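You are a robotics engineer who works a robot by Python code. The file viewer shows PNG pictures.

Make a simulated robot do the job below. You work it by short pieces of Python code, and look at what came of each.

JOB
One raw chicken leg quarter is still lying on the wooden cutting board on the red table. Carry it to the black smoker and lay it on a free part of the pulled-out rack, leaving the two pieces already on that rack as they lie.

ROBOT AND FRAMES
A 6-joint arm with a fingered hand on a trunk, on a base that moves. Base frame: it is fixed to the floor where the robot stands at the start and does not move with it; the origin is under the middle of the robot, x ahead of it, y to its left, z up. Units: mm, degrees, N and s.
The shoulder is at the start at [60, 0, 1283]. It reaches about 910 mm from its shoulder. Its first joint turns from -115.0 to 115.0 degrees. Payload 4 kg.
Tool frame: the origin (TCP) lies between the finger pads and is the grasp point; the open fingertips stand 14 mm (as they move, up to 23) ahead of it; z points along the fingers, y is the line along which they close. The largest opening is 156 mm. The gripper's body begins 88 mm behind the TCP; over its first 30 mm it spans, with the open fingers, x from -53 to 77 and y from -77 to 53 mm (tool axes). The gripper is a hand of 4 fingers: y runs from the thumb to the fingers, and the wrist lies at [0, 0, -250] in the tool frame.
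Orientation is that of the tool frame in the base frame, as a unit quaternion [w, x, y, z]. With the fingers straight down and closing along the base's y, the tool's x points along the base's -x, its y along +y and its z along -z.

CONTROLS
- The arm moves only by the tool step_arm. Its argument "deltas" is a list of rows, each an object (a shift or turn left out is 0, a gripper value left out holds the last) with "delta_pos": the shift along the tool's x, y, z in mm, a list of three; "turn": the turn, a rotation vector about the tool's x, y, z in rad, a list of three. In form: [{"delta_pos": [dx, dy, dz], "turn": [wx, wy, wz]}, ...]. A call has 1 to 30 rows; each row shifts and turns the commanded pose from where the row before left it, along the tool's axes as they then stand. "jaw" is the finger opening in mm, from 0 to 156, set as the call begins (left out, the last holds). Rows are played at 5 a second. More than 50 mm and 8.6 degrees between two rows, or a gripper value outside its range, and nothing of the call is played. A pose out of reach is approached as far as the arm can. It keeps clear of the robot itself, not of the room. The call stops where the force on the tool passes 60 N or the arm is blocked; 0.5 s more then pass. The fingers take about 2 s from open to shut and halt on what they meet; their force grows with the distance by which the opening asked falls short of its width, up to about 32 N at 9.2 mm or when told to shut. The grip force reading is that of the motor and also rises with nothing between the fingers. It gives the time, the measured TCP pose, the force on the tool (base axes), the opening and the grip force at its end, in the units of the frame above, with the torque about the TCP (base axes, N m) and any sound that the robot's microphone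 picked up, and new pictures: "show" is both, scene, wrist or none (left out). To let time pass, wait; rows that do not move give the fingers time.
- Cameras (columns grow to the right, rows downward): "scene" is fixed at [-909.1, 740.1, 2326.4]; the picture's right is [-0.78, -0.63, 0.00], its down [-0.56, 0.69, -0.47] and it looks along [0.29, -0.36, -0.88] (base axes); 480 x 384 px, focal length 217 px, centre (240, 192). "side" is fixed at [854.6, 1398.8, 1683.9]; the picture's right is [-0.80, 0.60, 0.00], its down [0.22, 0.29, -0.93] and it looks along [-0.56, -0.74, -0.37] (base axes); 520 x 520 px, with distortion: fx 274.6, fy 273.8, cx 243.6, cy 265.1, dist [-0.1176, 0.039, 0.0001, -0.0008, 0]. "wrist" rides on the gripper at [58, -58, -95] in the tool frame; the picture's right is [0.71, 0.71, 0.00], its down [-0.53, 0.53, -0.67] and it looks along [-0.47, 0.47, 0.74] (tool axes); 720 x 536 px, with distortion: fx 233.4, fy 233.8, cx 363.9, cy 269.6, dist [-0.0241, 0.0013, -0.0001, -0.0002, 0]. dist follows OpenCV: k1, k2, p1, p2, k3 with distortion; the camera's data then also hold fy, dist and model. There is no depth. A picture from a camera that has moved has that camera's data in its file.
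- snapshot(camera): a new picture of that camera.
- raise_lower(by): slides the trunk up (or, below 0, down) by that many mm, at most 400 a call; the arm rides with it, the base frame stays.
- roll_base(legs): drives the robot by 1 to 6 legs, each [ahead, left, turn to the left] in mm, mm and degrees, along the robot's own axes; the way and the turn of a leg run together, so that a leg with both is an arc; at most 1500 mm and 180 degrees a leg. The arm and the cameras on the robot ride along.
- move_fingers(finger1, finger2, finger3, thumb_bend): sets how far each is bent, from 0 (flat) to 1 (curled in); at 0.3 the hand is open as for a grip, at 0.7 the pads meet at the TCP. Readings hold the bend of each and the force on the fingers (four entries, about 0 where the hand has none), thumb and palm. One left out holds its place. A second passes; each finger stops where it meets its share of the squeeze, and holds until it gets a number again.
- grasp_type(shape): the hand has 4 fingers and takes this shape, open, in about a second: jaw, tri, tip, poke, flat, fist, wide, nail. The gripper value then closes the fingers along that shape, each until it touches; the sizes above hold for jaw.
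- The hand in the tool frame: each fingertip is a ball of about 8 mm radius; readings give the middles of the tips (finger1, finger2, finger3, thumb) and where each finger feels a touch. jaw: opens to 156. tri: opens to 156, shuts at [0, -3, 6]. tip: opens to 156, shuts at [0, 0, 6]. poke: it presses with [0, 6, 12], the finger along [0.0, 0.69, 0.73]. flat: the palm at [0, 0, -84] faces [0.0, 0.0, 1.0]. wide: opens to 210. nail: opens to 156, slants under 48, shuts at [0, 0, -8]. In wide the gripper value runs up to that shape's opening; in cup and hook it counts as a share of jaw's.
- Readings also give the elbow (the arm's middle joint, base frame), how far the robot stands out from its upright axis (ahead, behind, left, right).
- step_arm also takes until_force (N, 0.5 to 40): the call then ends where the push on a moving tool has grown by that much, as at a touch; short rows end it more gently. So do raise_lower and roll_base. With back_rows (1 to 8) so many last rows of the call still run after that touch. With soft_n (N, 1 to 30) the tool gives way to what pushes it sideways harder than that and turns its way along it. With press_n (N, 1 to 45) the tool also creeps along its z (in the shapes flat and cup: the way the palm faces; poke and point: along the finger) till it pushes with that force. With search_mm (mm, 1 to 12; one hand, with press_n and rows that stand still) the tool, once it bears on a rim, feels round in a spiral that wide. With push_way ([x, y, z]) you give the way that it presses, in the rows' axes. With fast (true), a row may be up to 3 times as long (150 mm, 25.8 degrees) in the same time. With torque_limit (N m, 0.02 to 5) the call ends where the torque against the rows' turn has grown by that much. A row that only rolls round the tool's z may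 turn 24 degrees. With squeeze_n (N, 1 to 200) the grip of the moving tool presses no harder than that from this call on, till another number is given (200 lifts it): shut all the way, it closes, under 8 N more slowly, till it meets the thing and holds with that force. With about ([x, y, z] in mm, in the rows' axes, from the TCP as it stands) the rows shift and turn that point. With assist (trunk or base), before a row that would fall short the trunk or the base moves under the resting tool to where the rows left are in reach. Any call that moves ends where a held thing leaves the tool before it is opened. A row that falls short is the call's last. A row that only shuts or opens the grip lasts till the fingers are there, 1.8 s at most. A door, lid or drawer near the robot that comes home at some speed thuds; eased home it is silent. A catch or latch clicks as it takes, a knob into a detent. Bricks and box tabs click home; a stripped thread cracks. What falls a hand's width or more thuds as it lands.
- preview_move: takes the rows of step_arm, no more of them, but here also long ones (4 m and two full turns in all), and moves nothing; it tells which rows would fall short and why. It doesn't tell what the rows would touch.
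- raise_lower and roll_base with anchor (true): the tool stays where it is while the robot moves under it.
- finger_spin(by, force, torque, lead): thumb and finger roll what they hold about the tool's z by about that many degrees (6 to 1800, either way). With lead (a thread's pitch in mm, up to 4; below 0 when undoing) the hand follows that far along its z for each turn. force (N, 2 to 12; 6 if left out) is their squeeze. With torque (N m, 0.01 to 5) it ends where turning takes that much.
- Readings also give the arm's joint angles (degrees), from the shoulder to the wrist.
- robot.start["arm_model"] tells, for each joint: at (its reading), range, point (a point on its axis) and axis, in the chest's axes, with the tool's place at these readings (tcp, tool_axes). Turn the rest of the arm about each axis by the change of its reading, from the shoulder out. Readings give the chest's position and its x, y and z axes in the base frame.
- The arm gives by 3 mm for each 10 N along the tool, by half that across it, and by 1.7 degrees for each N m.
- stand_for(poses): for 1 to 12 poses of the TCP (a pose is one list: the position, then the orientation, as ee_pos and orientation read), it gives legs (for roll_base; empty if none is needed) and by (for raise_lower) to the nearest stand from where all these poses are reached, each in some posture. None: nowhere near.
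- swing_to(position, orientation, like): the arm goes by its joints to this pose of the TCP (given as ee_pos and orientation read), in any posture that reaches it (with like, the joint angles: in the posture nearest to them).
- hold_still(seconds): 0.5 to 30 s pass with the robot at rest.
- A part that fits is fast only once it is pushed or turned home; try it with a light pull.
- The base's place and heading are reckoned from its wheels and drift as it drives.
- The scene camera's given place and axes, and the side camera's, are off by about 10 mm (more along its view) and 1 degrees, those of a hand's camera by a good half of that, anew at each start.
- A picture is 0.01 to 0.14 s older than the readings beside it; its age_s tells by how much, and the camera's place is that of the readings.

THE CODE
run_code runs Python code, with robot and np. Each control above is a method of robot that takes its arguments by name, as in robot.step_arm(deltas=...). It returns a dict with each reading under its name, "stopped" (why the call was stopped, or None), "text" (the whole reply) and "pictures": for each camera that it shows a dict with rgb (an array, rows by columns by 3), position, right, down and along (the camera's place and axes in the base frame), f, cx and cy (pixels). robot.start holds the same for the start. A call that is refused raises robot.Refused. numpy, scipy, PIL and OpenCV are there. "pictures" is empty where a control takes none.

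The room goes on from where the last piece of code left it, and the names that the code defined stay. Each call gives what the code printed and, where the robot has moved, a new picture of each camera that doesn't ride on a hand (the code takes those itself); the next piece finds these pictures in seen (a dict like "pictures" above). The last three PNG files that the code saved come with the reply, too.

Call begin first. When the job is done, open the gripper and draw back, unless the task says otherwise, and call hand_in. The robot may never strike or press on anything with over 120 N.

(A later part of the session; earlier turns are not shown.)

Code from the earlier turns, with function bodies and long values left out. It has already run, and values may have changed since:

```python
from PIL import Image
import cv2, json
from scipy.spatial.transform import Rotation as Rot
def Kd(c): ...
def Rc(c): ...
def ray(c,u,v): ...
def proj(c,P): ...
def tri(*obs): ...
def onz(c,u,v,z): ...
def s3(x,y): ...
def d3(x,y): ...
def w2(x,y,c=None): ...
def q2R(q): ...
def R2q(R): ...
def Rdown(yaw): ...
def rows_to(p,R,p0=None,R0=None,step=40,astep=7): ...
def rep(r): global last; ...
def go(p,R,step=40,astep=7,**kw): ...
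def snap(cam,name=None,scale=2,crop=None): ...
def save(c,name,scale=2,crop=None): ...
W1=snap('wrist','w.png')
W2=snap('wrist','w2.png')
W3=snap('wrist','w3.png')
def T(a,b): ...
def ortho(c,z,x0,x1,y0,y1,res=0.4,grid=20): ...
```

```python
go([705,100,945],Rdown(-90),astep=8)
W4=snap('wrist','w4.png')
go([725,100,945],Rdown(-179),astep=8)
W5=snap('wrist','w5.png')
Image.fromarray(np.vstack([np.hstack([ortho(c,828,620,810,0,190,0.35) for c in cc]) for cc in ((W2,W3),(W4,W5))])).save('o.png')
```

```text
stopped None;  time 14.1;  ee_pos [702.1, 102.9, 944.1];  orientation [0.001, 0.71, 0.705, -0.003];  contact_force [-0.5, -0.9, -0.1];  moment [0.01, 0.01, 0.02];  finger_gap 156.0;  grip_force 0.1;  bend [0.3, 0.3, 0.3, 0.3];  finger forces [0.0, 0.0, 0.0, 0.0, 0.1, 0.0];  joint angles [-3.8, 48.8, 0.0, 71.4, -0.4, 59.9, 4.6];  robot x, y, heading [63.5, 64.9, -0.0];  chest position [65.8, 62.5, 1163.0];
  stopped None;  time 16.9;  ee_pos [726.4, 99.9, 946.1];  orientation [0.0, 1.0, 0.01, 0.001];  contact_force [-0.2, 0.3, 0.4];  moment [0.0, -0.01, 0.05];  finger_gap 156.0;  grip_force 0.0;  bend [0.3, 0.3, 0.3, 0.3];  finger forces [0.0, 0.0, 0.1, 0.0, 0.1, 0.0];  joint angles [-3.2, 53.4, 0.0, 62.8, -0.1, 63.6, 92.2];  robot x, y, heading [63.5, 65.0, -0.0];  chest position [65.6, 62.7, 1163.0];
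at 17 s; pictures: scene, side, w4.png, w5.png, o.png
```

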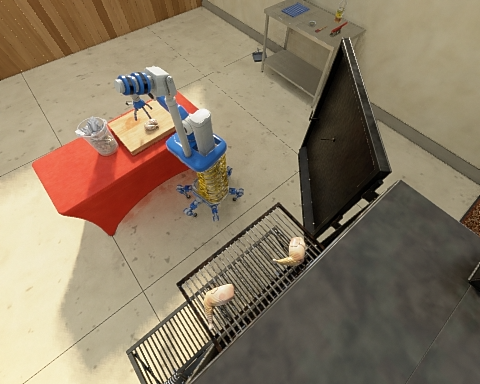

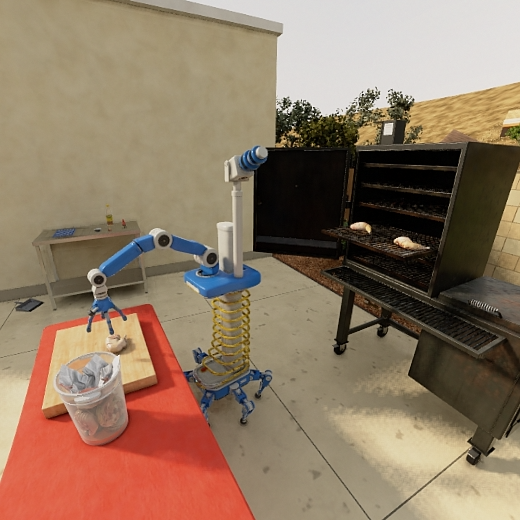

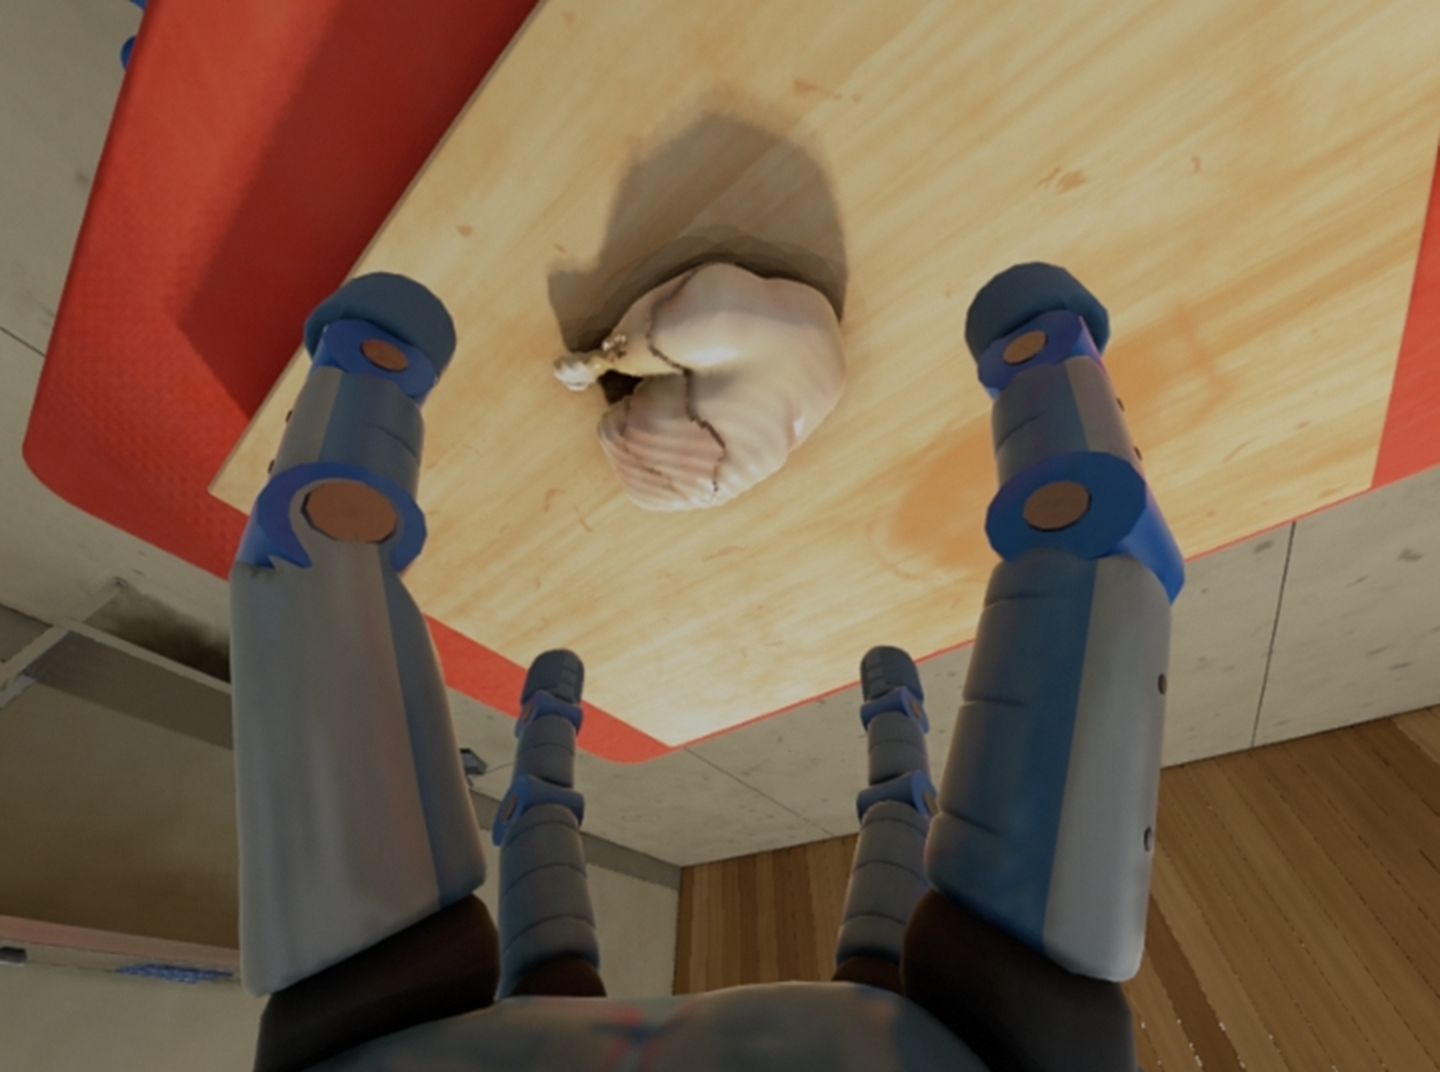

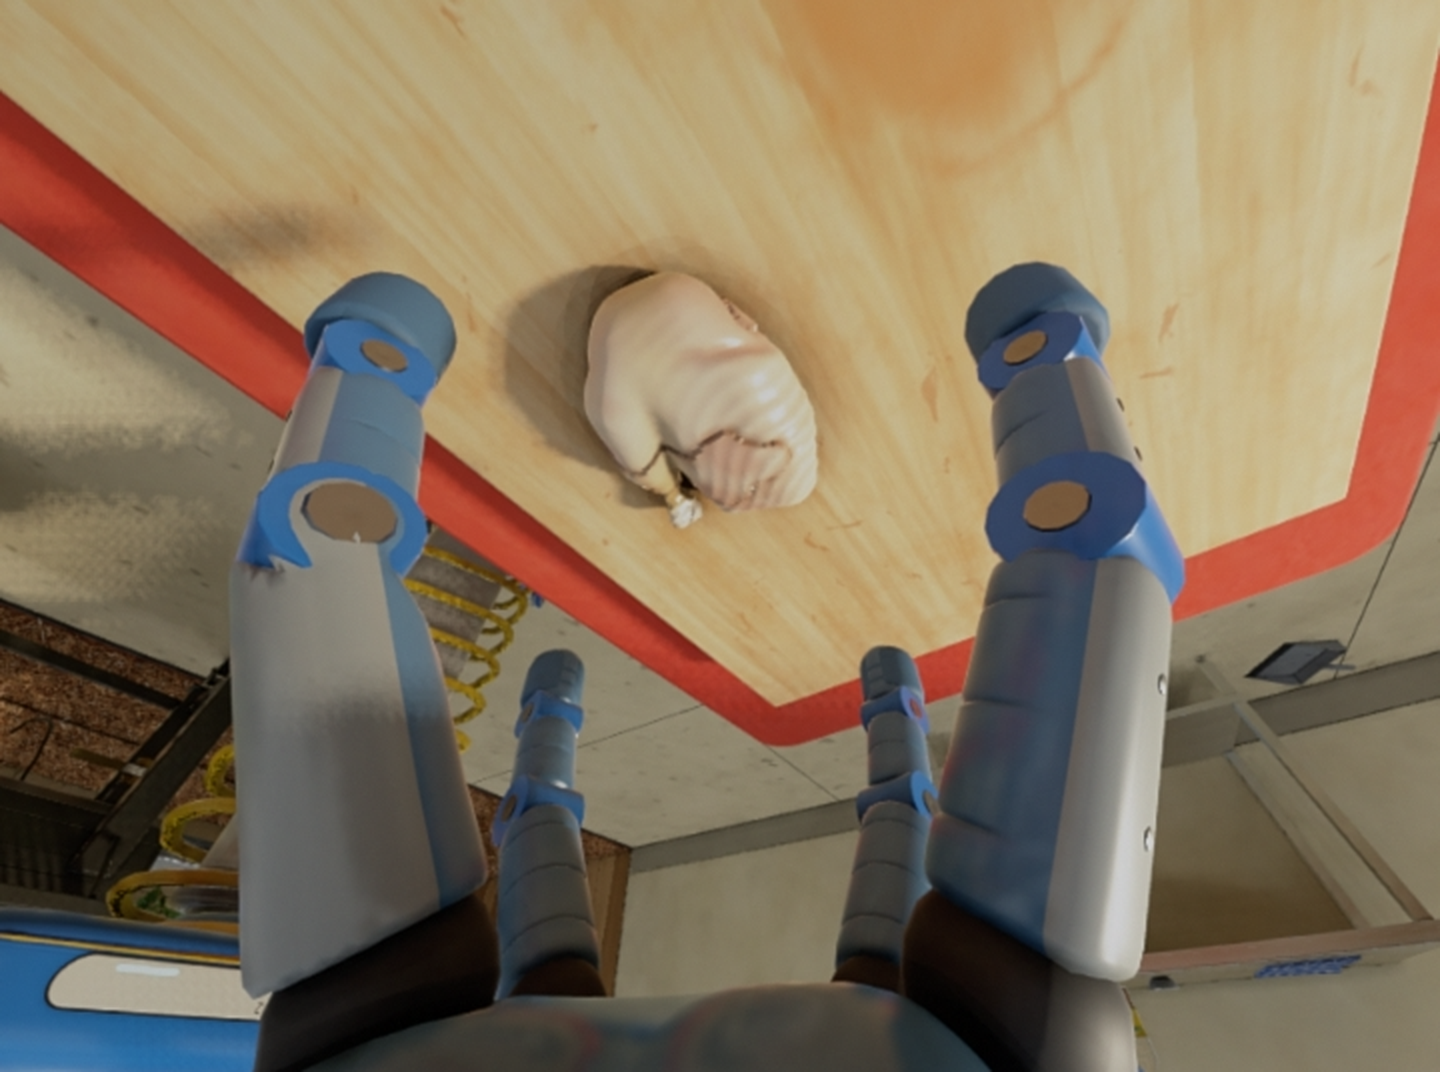

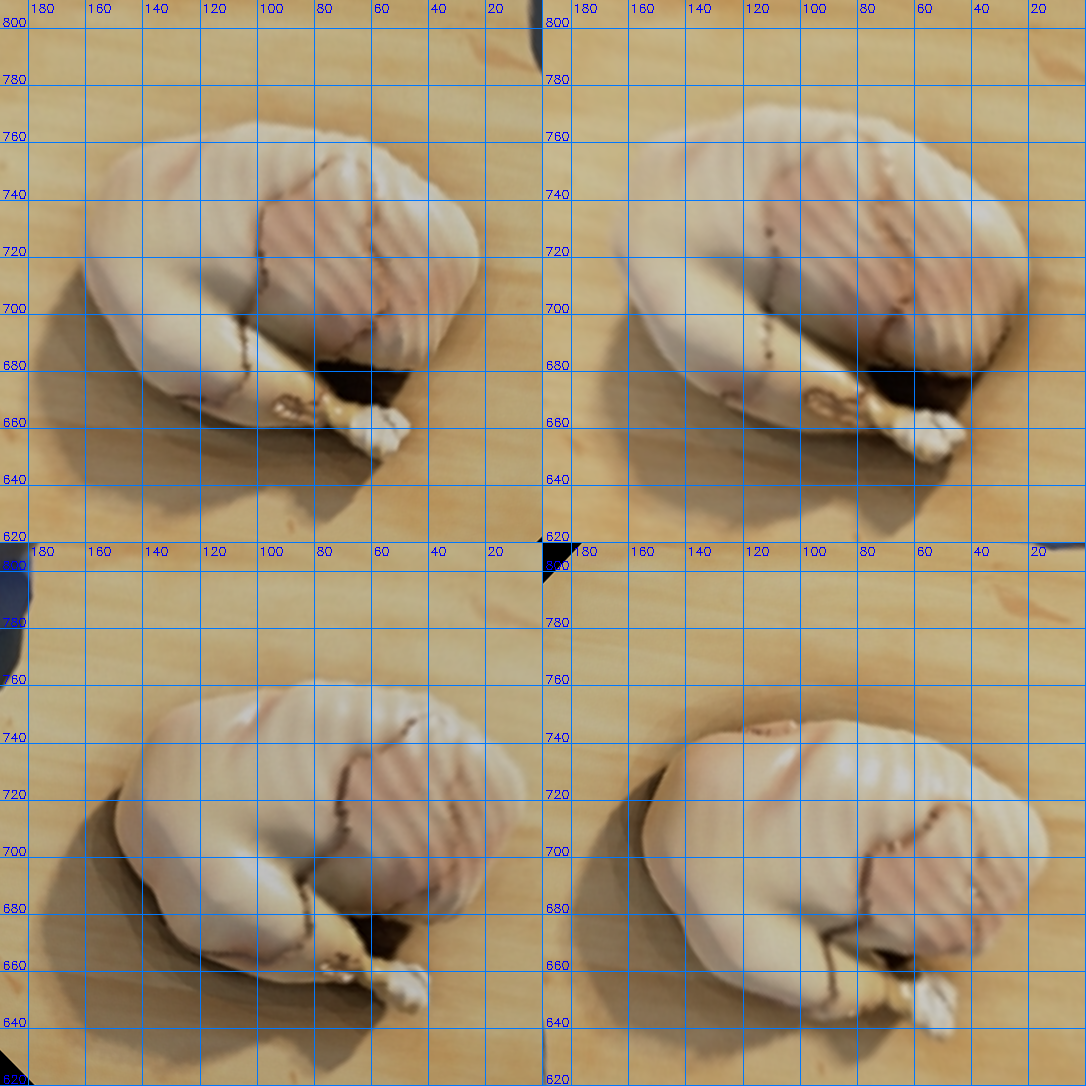

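```python
print('spot',tri(w2(831,105,W2),w2(869,339,W3),w2(464,231,W4)))
print('mark',tri(w2(519,130,W2),w2(598,357,W3),w2(549,505,W4),w2(823,546,W5)))
print('corner',tri(w2(209,490,W4),w2(775,706,W5)),tri(w2(671,747,W4),w2(1346,497,W5),w2(17,427,W3)))
print('bone',tri(w2(701,212,W2),w2(756,423,W3),w2(574,371,W4),w2(686,512,W5)))
go([708,89,945],Rdown(-90),astep=8)
go([708,89,885],Rdown(-90),step=20)
W6=snap('wrist','w6.png')
c=snap('side','d.png',8,(70,290,170,380))
```

```text
spot (array([592.4,  65.2, 821.1]), [3.7, 2.3, 1.7])
mark (array([688.1, -21.6, 830.4]), [6.5, 3.2, 5.1, 3.7])
corner (array([ 539.2, -160.4,  826.7]), [1.7, 1.7]) (array([ 949.4, -233.6,  820.1]), [2.5, 4.8, 2.4])
bone (array([654.8,  54.2, 835. ]), [2.5, 2.2, 1.8, 2.6])
  stopped None;  time 19.8;  ee_pos [707.3, 87.8, 944.8];  orientation [0.001, 0.706, 0.708, 0.001];  contact_force [-1.3, 0.3, -0.2];  moment [-0.02, 0.0, 0.0];  finger_gap 156.0;  grip_force 0.1;  bend [0.3, 0.3, 0.3, 0.3];  finger forces [0.1, 0.0, 0.0, 0.0, 0.0, 0.0];  joint angles [-2.1, 49.4, 0.0, 70.4, 0.0, 60.2, 2.1];  robot x, y, heading [63.5, 65.0, -0.0];  chest position [65.6, 62.6, 1163.0];
  stopped None;  time 21.7;  ee_pos [709.7, 88.3, 883.8];  orientation [0.0, 0.706, 0.708, 0.001];  contact_force [0.7, -0.3, -0.3];  moment [-0.01, 0.01, 0.0];  finger_gap 156.0;  grip_force 0.1;  bend [0.3, 0.3, 0.3, 0.3];  finger forces [0.1, 0.0, 0.1, 0.2, 0.0, 0.0];  joint angles [-2.2, 55.7, 0.0, 69.6, 0.1, 54.6, 2.1];  robot x, y, heading [63.5, 65.0, -0.0];  chest position [65.8, 62.6, 1163.0];
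at 22 s; pictures: scene, side, w6.png, d.png
```

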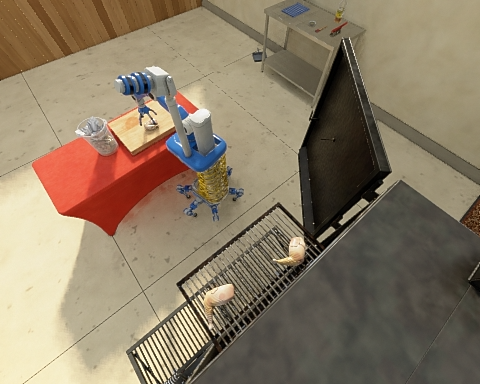

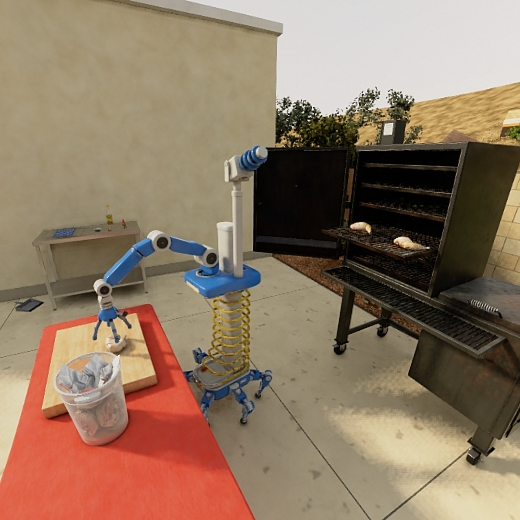

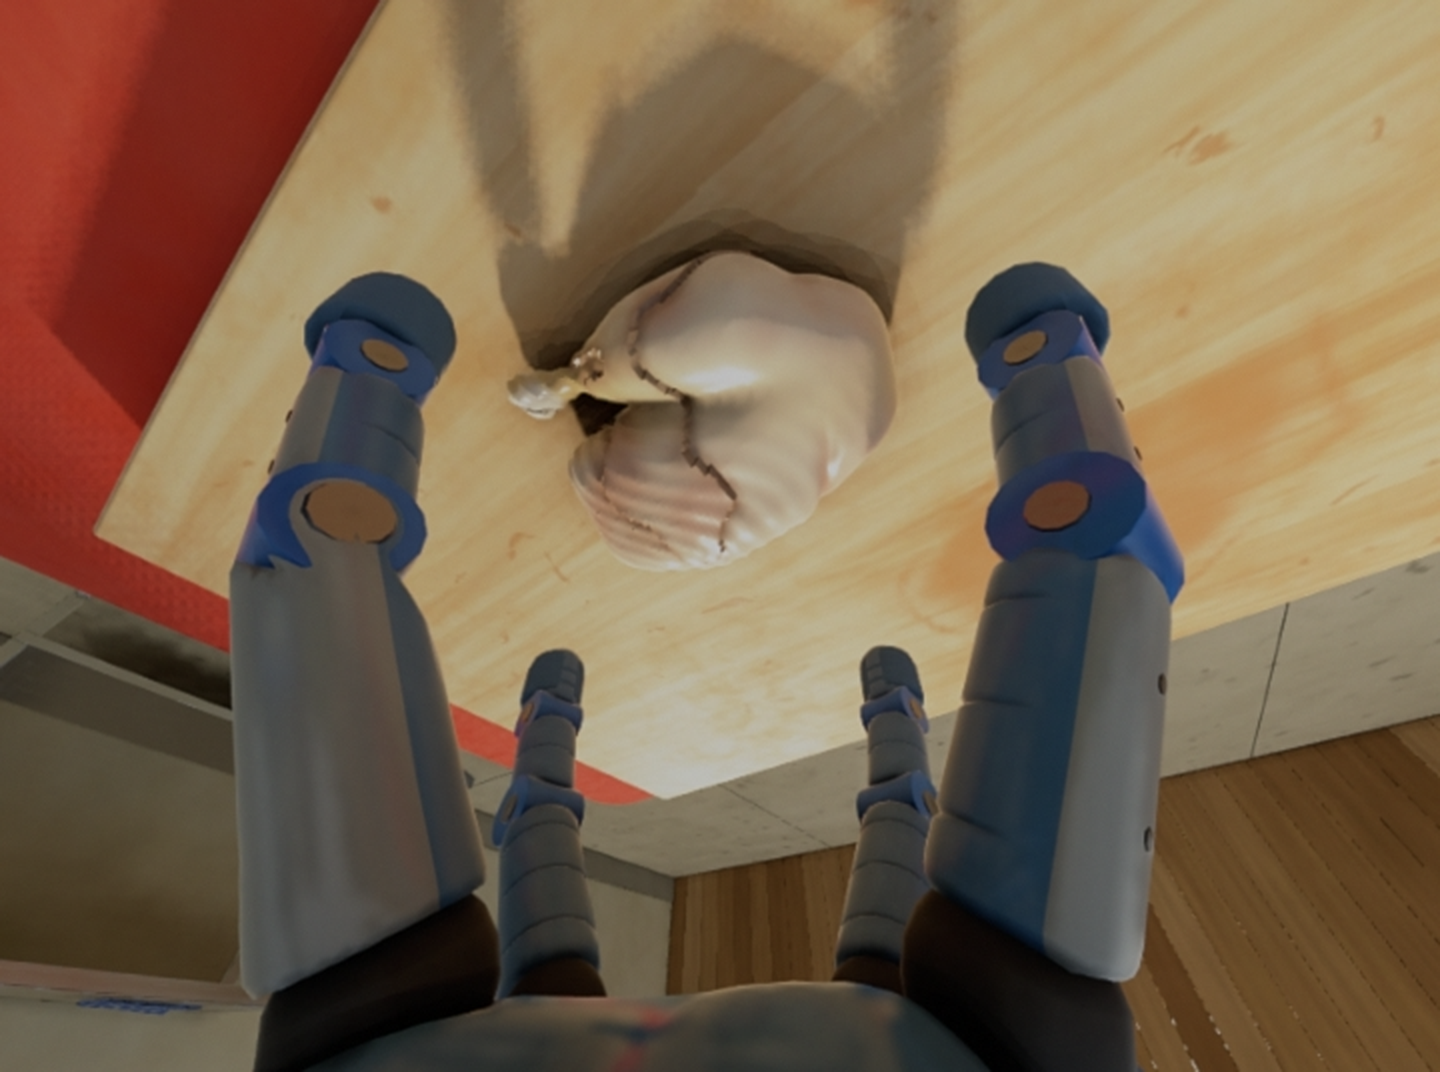

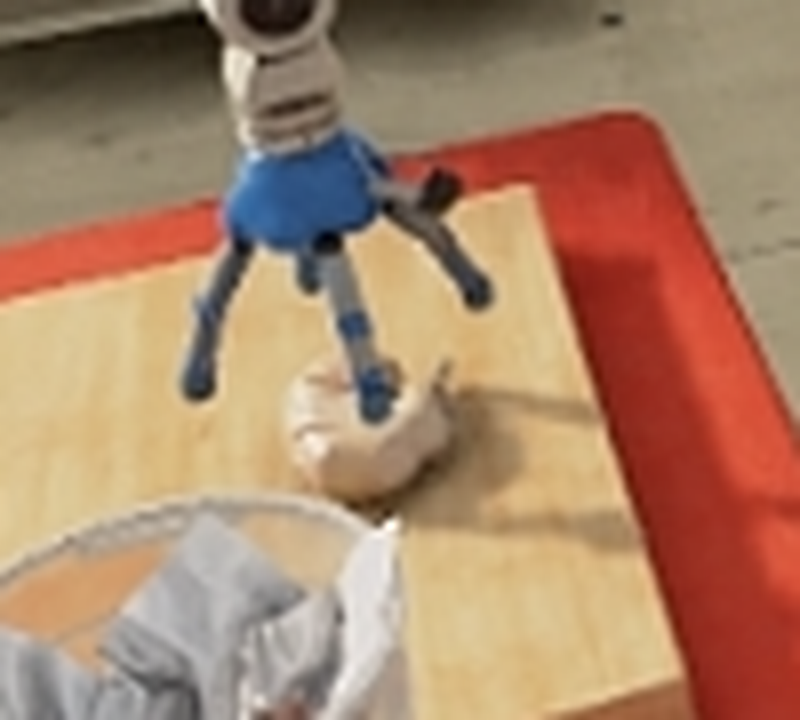

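```python
from scipy.optimize import least_squares
obs={
'spot':[(W1,786,273),(W2,831,105),(W3,869,339),(W4,464,231),(W6,381,204)],
'mark':[(W2,457,163),(W3,543,377),(W4,591,530),(W5,829,527),(W6,567,580)],
'cNR':[(W4,209,490),(W5,775,706),(W6,94,531)],
'cFR':[(W1,188,343),(W4,671,747),(W5,1346,497),(W3,17,427),(W6,666,799)],
'cFL':[(W1,667,668),(W2,650,713),(W3,680,771),(W4,1372,486)],
'bone':[(W2,701,212),(W3,756,423),(W4,574,371),(W5,686,512),(W6,537,394)],
'v':[(W2,717,358),(W3,765,529),(W4,688,372),(W5,664,448),(W6,685,400)],
}
def corr(c,x):
    R=Rc(c);c2=dict(c)
    R2=Rot.from_rotvec(x[:3]).as_matrix()@R
    c2['right'],c2['down'],c2['along']=R2
    c2['position']=np.array(c['position'])+R.T@x[3:6]
    return c2
names=list(obs)
x0=np.concatenate([np.zeros(6)]+[tri(*[(c,u/2,v/2) for c,u,v in obs[n]])[0] for n in names])
def res(x):
    o=[]
    for i,n in enumerate(names):
        P=x[6+3*i:9+3*i]
        for c,u,v in obs[n]:
            o+=list((proj(corr(c,x),P)[0]-np.array([u/2,v/2]))/1.0)
    o+=list(x[:3]/0.012)+list(x[3:6]/6)
    zs=x[8:8+15:3];o+=list((zs-zs.mean())/1.5)
    return np.array(o)
s=least_squares(res,x0,loss='soft_l1')
XC=s.x[:6];print(np.degrees(XC[:3]),XC[3:]);print(dict(zip(names,s.x[6:].reshape(-1,3).round(1).tolist())));print(s.fun.round(1))
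Image.fromarray(np.vstack([np.hstack([ortho(corr(c,XC),s.x[8]+25,620,810,0,190,0.35) for c in cc]) for cc in ((W2,W3),(W6,W5))])).save('o.png')
```

```text
[-0.35831375  0.02185273 -0.38916114] [ 2.56281943 -5.03522997 -5.06191074]
{'spot': [583.4, 66.2, 805.8], 'mark': [716.2, -39.6, 806.1], 'cNR': [523.1, -182.4, 805.3], 'cFR': [963.9, -252.7, 804.9], 'cFL': [1046.0, 336.2, 806.7], 'bone': [650.6, 53.0, 819.4], 'v': [686.2, 98.3, 840.8]}
[-1.4  1.1 -0.  -0.3  0.1 -0.1 -0.  -0.9  0.   0.2 -0.5  0.4  0.9  0.1
 -0.9 -0.5 14.2 -0.8 -0.8 -0.2  0.  -0.7 -0.4  0.8  0.2  0.7 -0.4  0.4
  0.6  0.   0.1  1.4  0.5 -0.3 -0.1  0.4 -0.8 -0.3 -0.1  0.1 -1.6 -0.8
  0.3 -0.9 -0.1  1.  -0.4 -1.1 -0.  -0.5 -0.4  0.9  0.1  0.2  0.2 -1.1
  0.1 -0.5  0.1 -0.1 -0.3  0.7  2.   0.5 -0.5  0.  -0.6  0.4 -0.8 -0.8
  0.   0.2 -0.3 -0.6  0.6]
at 22 s; pictures: o.png
```

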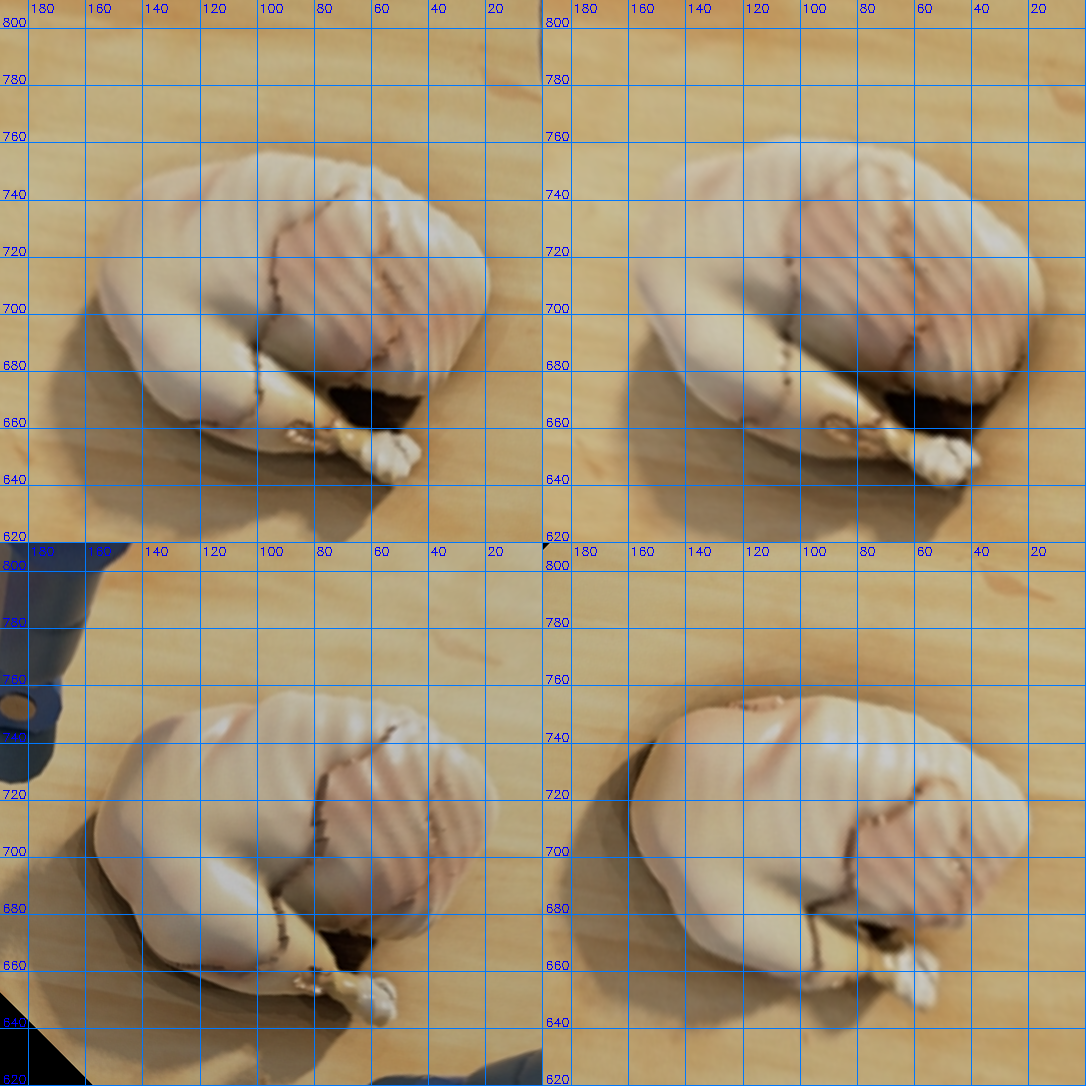

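```python
r=rep(robot.grasp_type(shape='wide'))
r=go([706,88,870],Rdown(-90),step=10,jaw=176)
r=rep(robot.step_arm(deltas=[{}]*3));print(r['fingertips'])
r=go([706,88,808],Rdown(-90),step=4,until_force=3)
print(r['text'])
W7=snap('wrist','w7.png')
c=snap('side','d.png',8,(70,290,170,380))
```

```text
stopped None;  time 22.6;  ee_pos [709.7, 88.5, 883.9];  orientation [0.0, 0.706, 0.708, 0.001];  contact_force [-0.2, 1.1, 0.6];  moment [0.01, 0.01, 0.0];  finger_gap 206.9;  grip_force 0.1;  bend [0.07, 0.07, 0.07, 0.0];  finger forces [0.1, 0.0, 0.0, 0.0, 0.1, 0.0];  joint angles [-2.2, 55.7, 0.0, 69.6, 0.1, 54.6, 2.1];  robot x, y, heading [63.5, 65.0, -0.0];  chest position [65.7, 62.7, 1163.0];
  stopped None;  time 23.5;  ee_pos [705.2, 88.4, 870.9];  orientation [0.0, 0.709, 0.705, -0.003];  contact_force [0.3, 0.1, 0.3];  moment [0.06, 0.0, -0.02];  finger_gap 179.0;  grip_force 0.1;  bend [0.27, 0.27, 0.27, 0.15];  finger forces [0.1, 0.1, 0.1, 0.0, 0.0, 0.1];  joint angles [-2.4, 56.7, 0.0, 70.1, -0.3, 53.4, 2.9];  robot x, y, heading [63.5, 65.0, -0.0];  chest position [65.7, 62.7, 1163.0];
  stopped None;  time 24.3;  ee_pos [705.1, 88.4, 870.9];  orientation [0.0, 0.709, 0.705, -0.003];  contact_force [0.0, 0.3, -0.4];  moment [-0.01, -0.02, 0.0];  finger_gap 175.9;  grip_force 0.0;  bend [0.22, 0.22, 0.22, 0.16];  finger forces [0.1, 0.0, 0.0, 0.1, 0.1, 0.1];  joint angles [-2.4, 56.7, 0.0, 70.1, -0.3, 53.4, 3.0];  robot x, y, heading [63.5, 65.0, -0.0];  chest position [65.7, 62.7, 1163.0];
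[[95.9, -0.1, 0.2], [-0.3, 96.0, 0.1], [-95.8, -0.5, 0.4], [-0.5, -96.0, 0.0]]
  stopped None;  time 27.9;  ee_pos [706.9, 89.5, 810.2];  orientation [0.0, 0.706, 0.708, 0.001];  contact_force [-0.8, 1.0, -0.3];  moment [0.02, -0.04, -0.03];  finger_gap 175.9;  grip_force 0.1;  bend [0.22, 0.22, 0.22, 0.16];  finger forces [0.0, 0.0, 0.0, 0.1, 0.0, 0.0];  joint angles [-2.3, 64.3, 0.0, 67.2, 0.1, 48.4, 2.2];  robot x, y, heading [63.5, 65.0, -0.0];  chest position [65.7, 62.6, 1162.9];
time: 27.9
ee_pos: [706.9, 89.5, 810.2]
orientation: [0.0, 0.706, 0.708, 0.001]
contact_force: [-0.8, 1.0, -0.3]
moment: [0.02, -0.04, -0.03]
finger_gap: 175.9
grip_force: 0.1
shape: wide
bend: [0.22, 0.22, 0.22, 0.16]
finger forces: [0.0, 0.0, 0.0, 0.1, 0.0, 0.0]
fingertips: [[95.9, -0.1, 0.2], [-0.3, 96.0, 0.1], [-95.8, -0.5, 0.4], [-0.5, -96.0, 0.0]]
joint angles: [-2.3, 64.3, 0.0, 67.2, 0.1, 48.4, 2.2]
elbow: [419.5, 76.9, 1264.2]
joints allow a turn about the tool's z of: [170.0, -170.0]
trunk travel left (down, up): [-718.0, 272.0]
robot x, y, heading: [63.5, 65.0, -0.0]
stands out: [747.0, 318.0, 392.0, 373.0]
chest position: [65.7, 62.6, 1162.9]
chest axes: [[1.0, 0.0023, 0.0], [-0.0023, 1.0, 0.0], [0.0, 0.0, 1.0]]
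at 28 s; pictures: scene, side, w7.png, d.png
```

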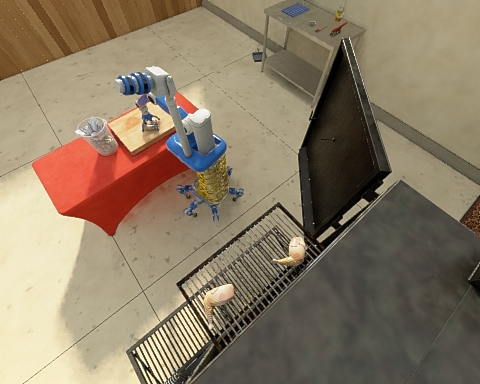

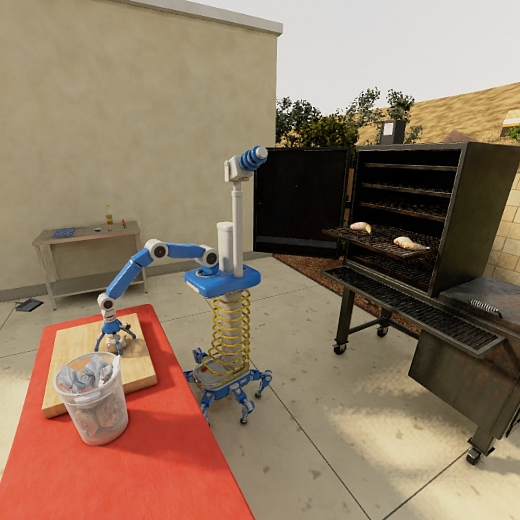

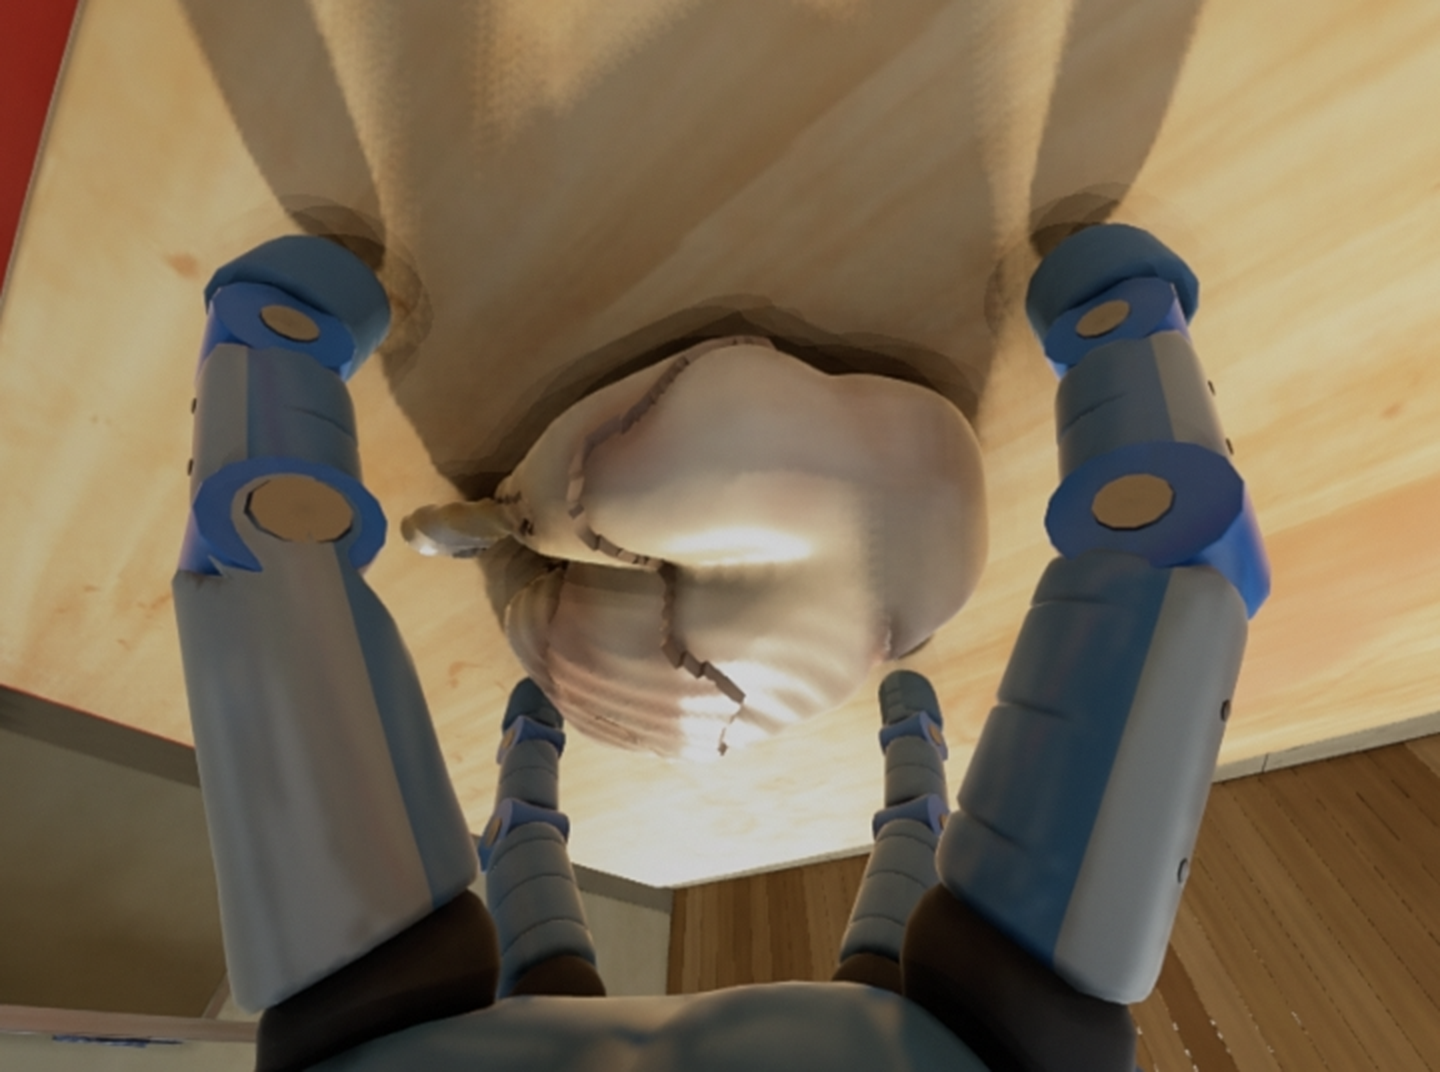

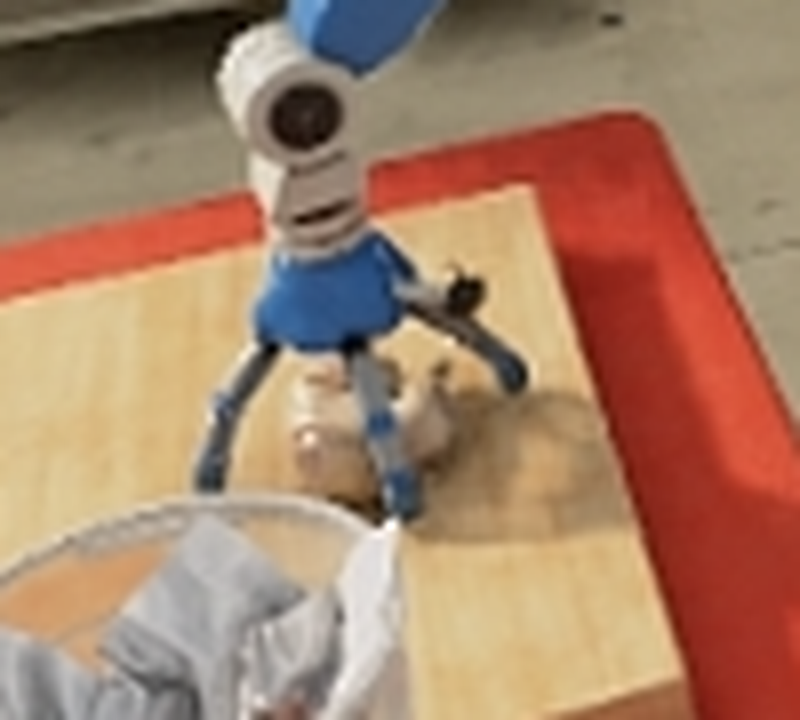

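```python
r=rep(robot.step_arm(deltas=[{'delta_pos':[0,0,1.5]}]*10,until_force=3))
print(r['text'])
```

```text
stopped stopped in row 6: the force on the tool changed by as much as was asked; the commanded pose now lies on the row's line, as far along as the tool got;  time 29.5;  ee_pos [707.2, 89.1, 803.8];  orientation [0.0, 0.706, 0.708, 0.001];  contact_force [0.2, -0.6, 1.3];  moment [-0.01, 0.02, -0.02];  finger_gap 176.5;  grip_force 0.1;  bend [0.22, 0.22, 0.22, 0.16];  finger forces [0.2, 0.2, 0.3, 0.1, 0.5, 0.0];  joint angles [-2.3, 64.9, 0.0, 67.0, 0.1, 48.0, 2.2];  robot x, y, heading [63.5, 65.0, -0.0];  chest position [65.4, 62.6, 1162.9];
time: 29.5
ee_pos: [707.2, 89.1, 803.8]
orientation: [0.0, 0.706, 0.708, 0.001]
contact_force: [0.2, -0.6, 1.3]
moment: [-0.01, 0.02, -0.02]
finger_gap: 176.5
grip_force: 0.1
shape: wide
bend: [0.22, 0.22, 0.22, 0.16]
finger forces: [0.2, 0.2, 0.3, 0.1, 0.5, 0.0]
fingertips: [[95.9, -0.1, 0.2], [-0.3, 96.0, 0.1], [-95.8, -0.5, 0.4], [-0.5, -96.0, 0.0]]
touch: [-, -, [-96.0, 0.5, 7.1], [0.1, -95.5, 6.7]]
joint angles: [-2.3, 64.9, 0.0, 67.0, 0.1, 48.0, 2.2]
elbow: [420.6, 77.6, 1262.7]
joints allow a turn about the tool's z of: [170.0, -170.0]
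trunk travel left (down, up): [-718.0, 272.0]
robot x, y, heading: [63.5, 65.0, -0.0]
stands out: [746.0, 319.0, 392.0, 373.0]
chest position: [65.4, 62.6, 1162.9]
chest axes: [[1.0, 0.0023, 0.0003], [-0.0023, 1.0, 0.0], [-0.0003, 0.0, 1.0]]
stopped in row 6: the force on the tool changed by as much as was asked; the commanded pose now lies on the row's line, as far along as the tool got
at 30 s; pictures: scene, side
```

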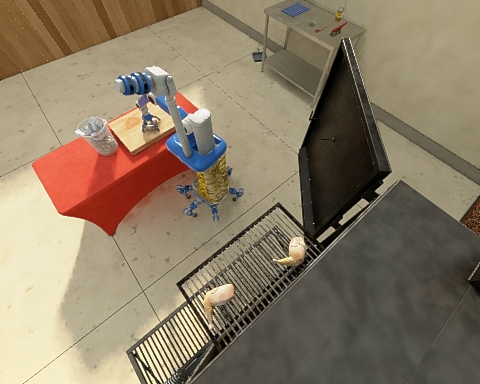

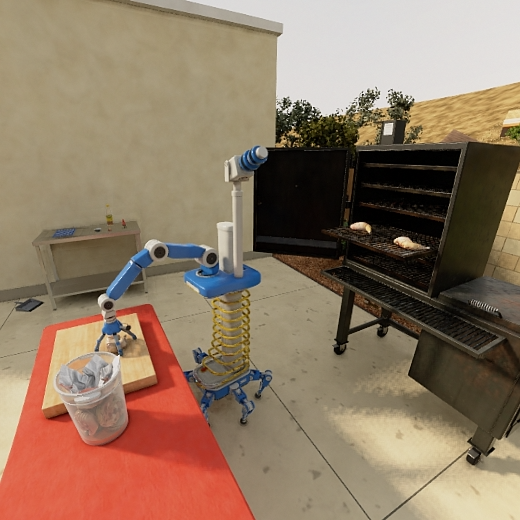

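```python
r=go([706,89,821],Rdown(-90),step=6)
r=rep(robot.grasp_type(shape='jaw'));print(r['fingertips'])
r=rep(robot.step_arm(deltas=[{}]*4,jaw=140,squeeze_n=15));print(r['fingertips'],r.get('touch'))
W8=snap('wrist','w8.png')
```

```text
stopped None;  time 30.5;  ee_pos [704.8, 87.6, 822.0];  orientation [0.0, 0.706, 0.708, 0.002];  contact_force [0.2, 0.3, 0.3];  moment [-0.01, -0.01, -0.01];  finger_gap 178.0;  grip_force 0.2;  bend [0.22, 0.22, 0.23, 0.16];  finger forces [0.0, 0.0, 0.1, 0.1, 0.0, 0.0];  joint angles [-2.2, 62.5, 0.0, 68.6, 0.1, 48.7, 2.0];  robot x, y, heading [63.5, 65.0, -0.0];  chest position [65.4, 62.6, 1162.9];
  stopped None;  time 31.4;  ee_pos [704.9, 87.6, 821.6];  orientation [0.0, 0.706, 0.708, 0.001];  contact_force [0.4, -0.3, -0.2];  moment [-0.02, -0.01, -0.03];  finger_gap 155.8;  grip_force 0.1;  bend [0.29, 0.3, 0.29, 0.22];  finger forces [0.0, 0.0, 0.1, 0.0, 0.1, 0.0];  joint angles [-2.2, 62.5, 0.0, 68.6, 0.1, 48.7, 2.1];  robot x, y, heading [63.5, 65.0, -0.0];  chest position [65.5, 62.6, 1163.0];
[[87.2, 0.4, 5.8], [0.1, 85.9, 6.1], [-87.5, 0.0, 6.5], [-0.5, -86.1, 5.8]]
  stopped None;  time 33.3;  ee_pos [705.0, 87.6, 821.5];  orientation [0.0, 0.706, 0.708, 0.001];  contact_force [-0.1, -0.6, -0.1];  moment [0.01, -0.02, -0.02];  finger_gap 139.5;  grip_force 0.1;  bend [0.34, 0.34, 0.34, 0.35];  finger forces [0.0, 0.0, 0.0, 0.0, 0.0, 0.0];  joint angles [-2.2, 62.5, 0.0, 68.6, 0.1, 48.7, 2.1];  robot x, y, heading [63.5, 65.0, -0.0];  chest position [65.7, 62.7, 1163.0];
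[[77.8, 0.3, 5.5], [0.2, 77.3, 6.1], [-79.0, -0.1, 6.2], [-0.2, -77.3, 6.8]] None
at 33 s; pictures: scene, side, w8.png
```

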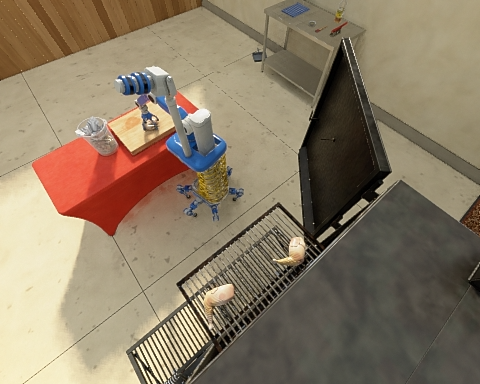

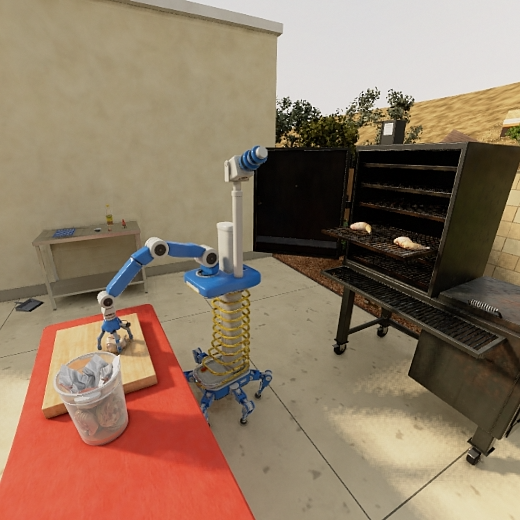

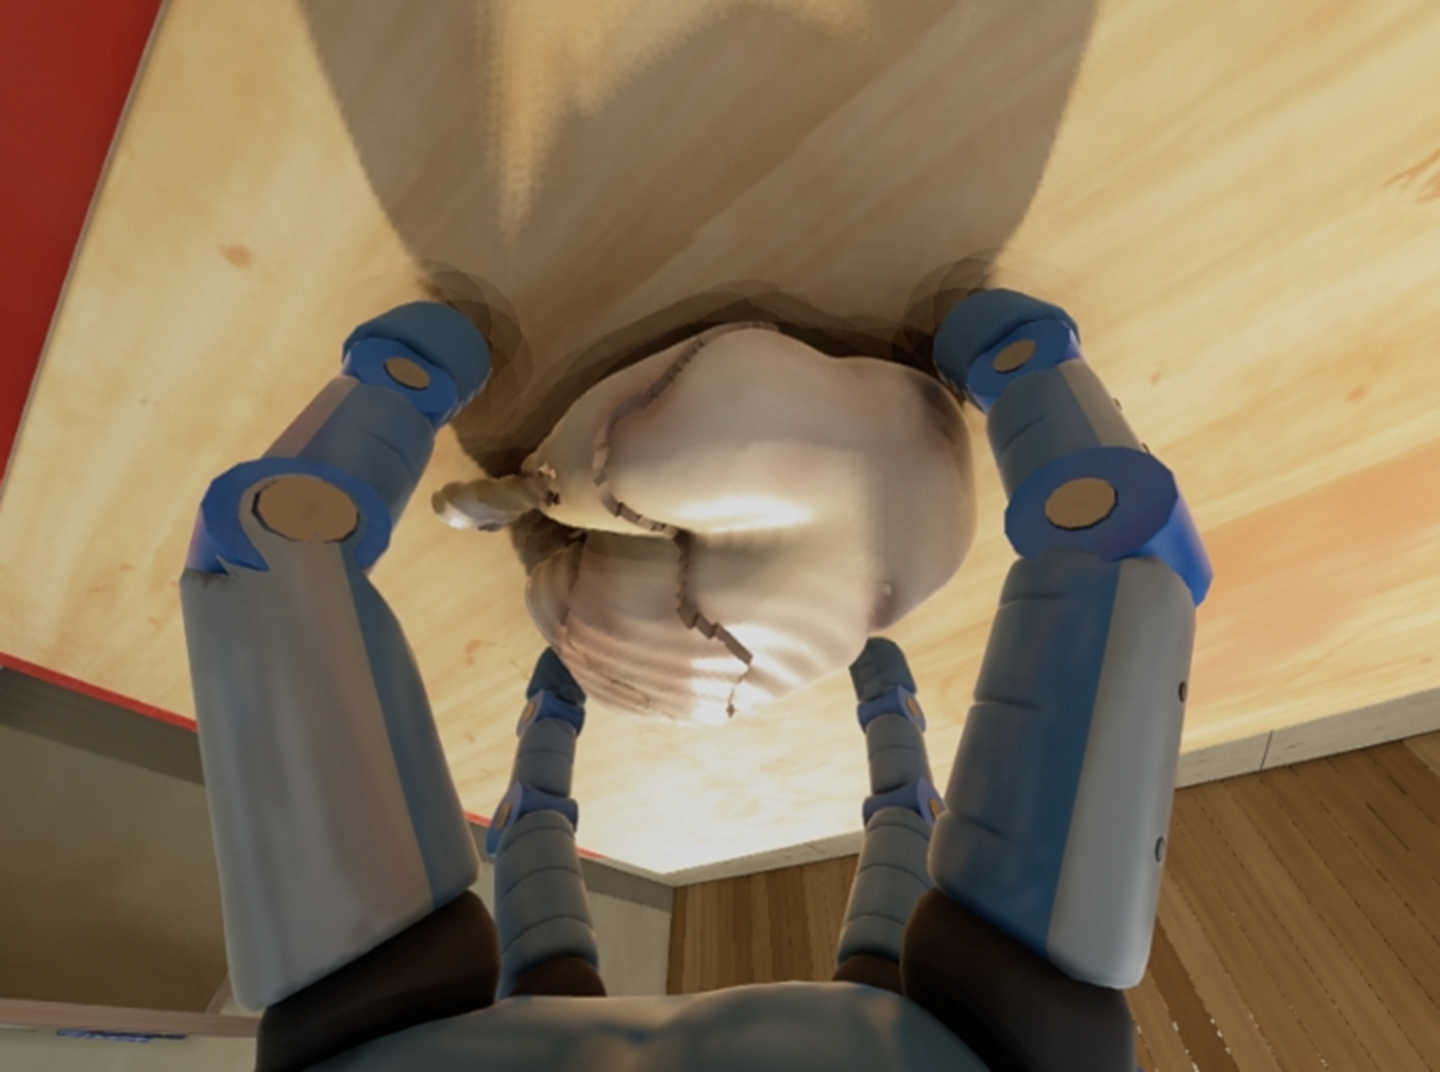

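```python
r=go([706,90,813],Rdown(-90),step=3,until_force=4)
r=rep(robot.step_arm(deltas=[{}]*12,jaw=0,squeeze_n=18));print(r['text'])
W9=snap('wrist','w9.png')
```

```text
stopped None;  time 34.4;  ee_pos [705.6, 91.5, 812.5];  orientation [0.0, 0.709, 0.705, 0.001];  contact_force [-0.6, -0.5, -0.8];  moment [-0.07, -0.03, 0.0];  finger_gap 139.7;  grip_force 0.0;  bend [0.34, 0.34, 0.34, 0.34];  finger forces [0.0, 0.0, 0.1, 0.0, 0.1, 0.1];  joint angles [-2.5, 63.6, 0.0, 68.0, 0.0, 48.3, 2.9];  robot x, y, heading [63.5, 65.0, -0.0];  chest position [65.6, 62.6, 1163.0];
  stopped None;  time 39.0;  ee_pos [706.0, 91.8, 812.6];  orientation [0.002, 0.709, 0.706, 0.002];  contact_force [1.7, 0.4, 1.2];  moment [-0.01, -0.07, -0.01];  finger_gap 107.0;  grip_force 0.0;  bend [0.39, 0.53, 0.35, 0.42];  finger forces [0.1, 2.3, 0.0, 0.0, 0.0, 0.1];  joint angles [-2.5, 63.5, 0.0, 68.2, 0.0, 48.0, 3.0];  robot x, y, heading [63.5, 65.0, -0.0];  chest position [65.7, 62.7, 1163.0];
time: 39.0
ee_pos: [706.0, 91.8, 812.6]
orientation: [0.002, 0.709, 0.706, 0.002]
contact_force: [1.7, 0.4, 1.2]
mean force: [0.48, 0.22, 0.36]
moment: [-0.01, -0.07, -0.01]
finger_gap: 107.0
grip_force: 0.0
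shape: jaw
bend: [0.39, 0.53, 0.35, 0.42]
finger forces: [0.1, 2.3, 0.0, 0.0, 0.0, 0.1]
fingertips: [[67.6, -1.0, 5.9], [-0.2, 40.5, 6.8], [-76.6, -1.3, 6.1], [0.1, -62.4, 6.1]]
touch: [-, [0.0, 40.7, 15.4], -, -]
joint angles: [-2.5, 63.5, 0.0, 68.2, 0.0, 48.0, 3.0]
elbow: [420.9, 77.3, 1265.4]
joints allow a turn about the tool's z of: [170.0, -170.0]
trunk travel left (down, up): [-718.0, 272.0]
robot x, y, heading: [63.5, 65.0, -0.0]
stands out: [716.0, 319.0, 392.0, 373.0]
chest position: [65.7, 62.7, 1163.0]
chest axes: [[1.0, 0.0023, 0.0], [-0.0023, 1.0, 0.0], [0.0, 0.0, 1.0]]
at 39 s; pictures: scene, side, w9.png
```

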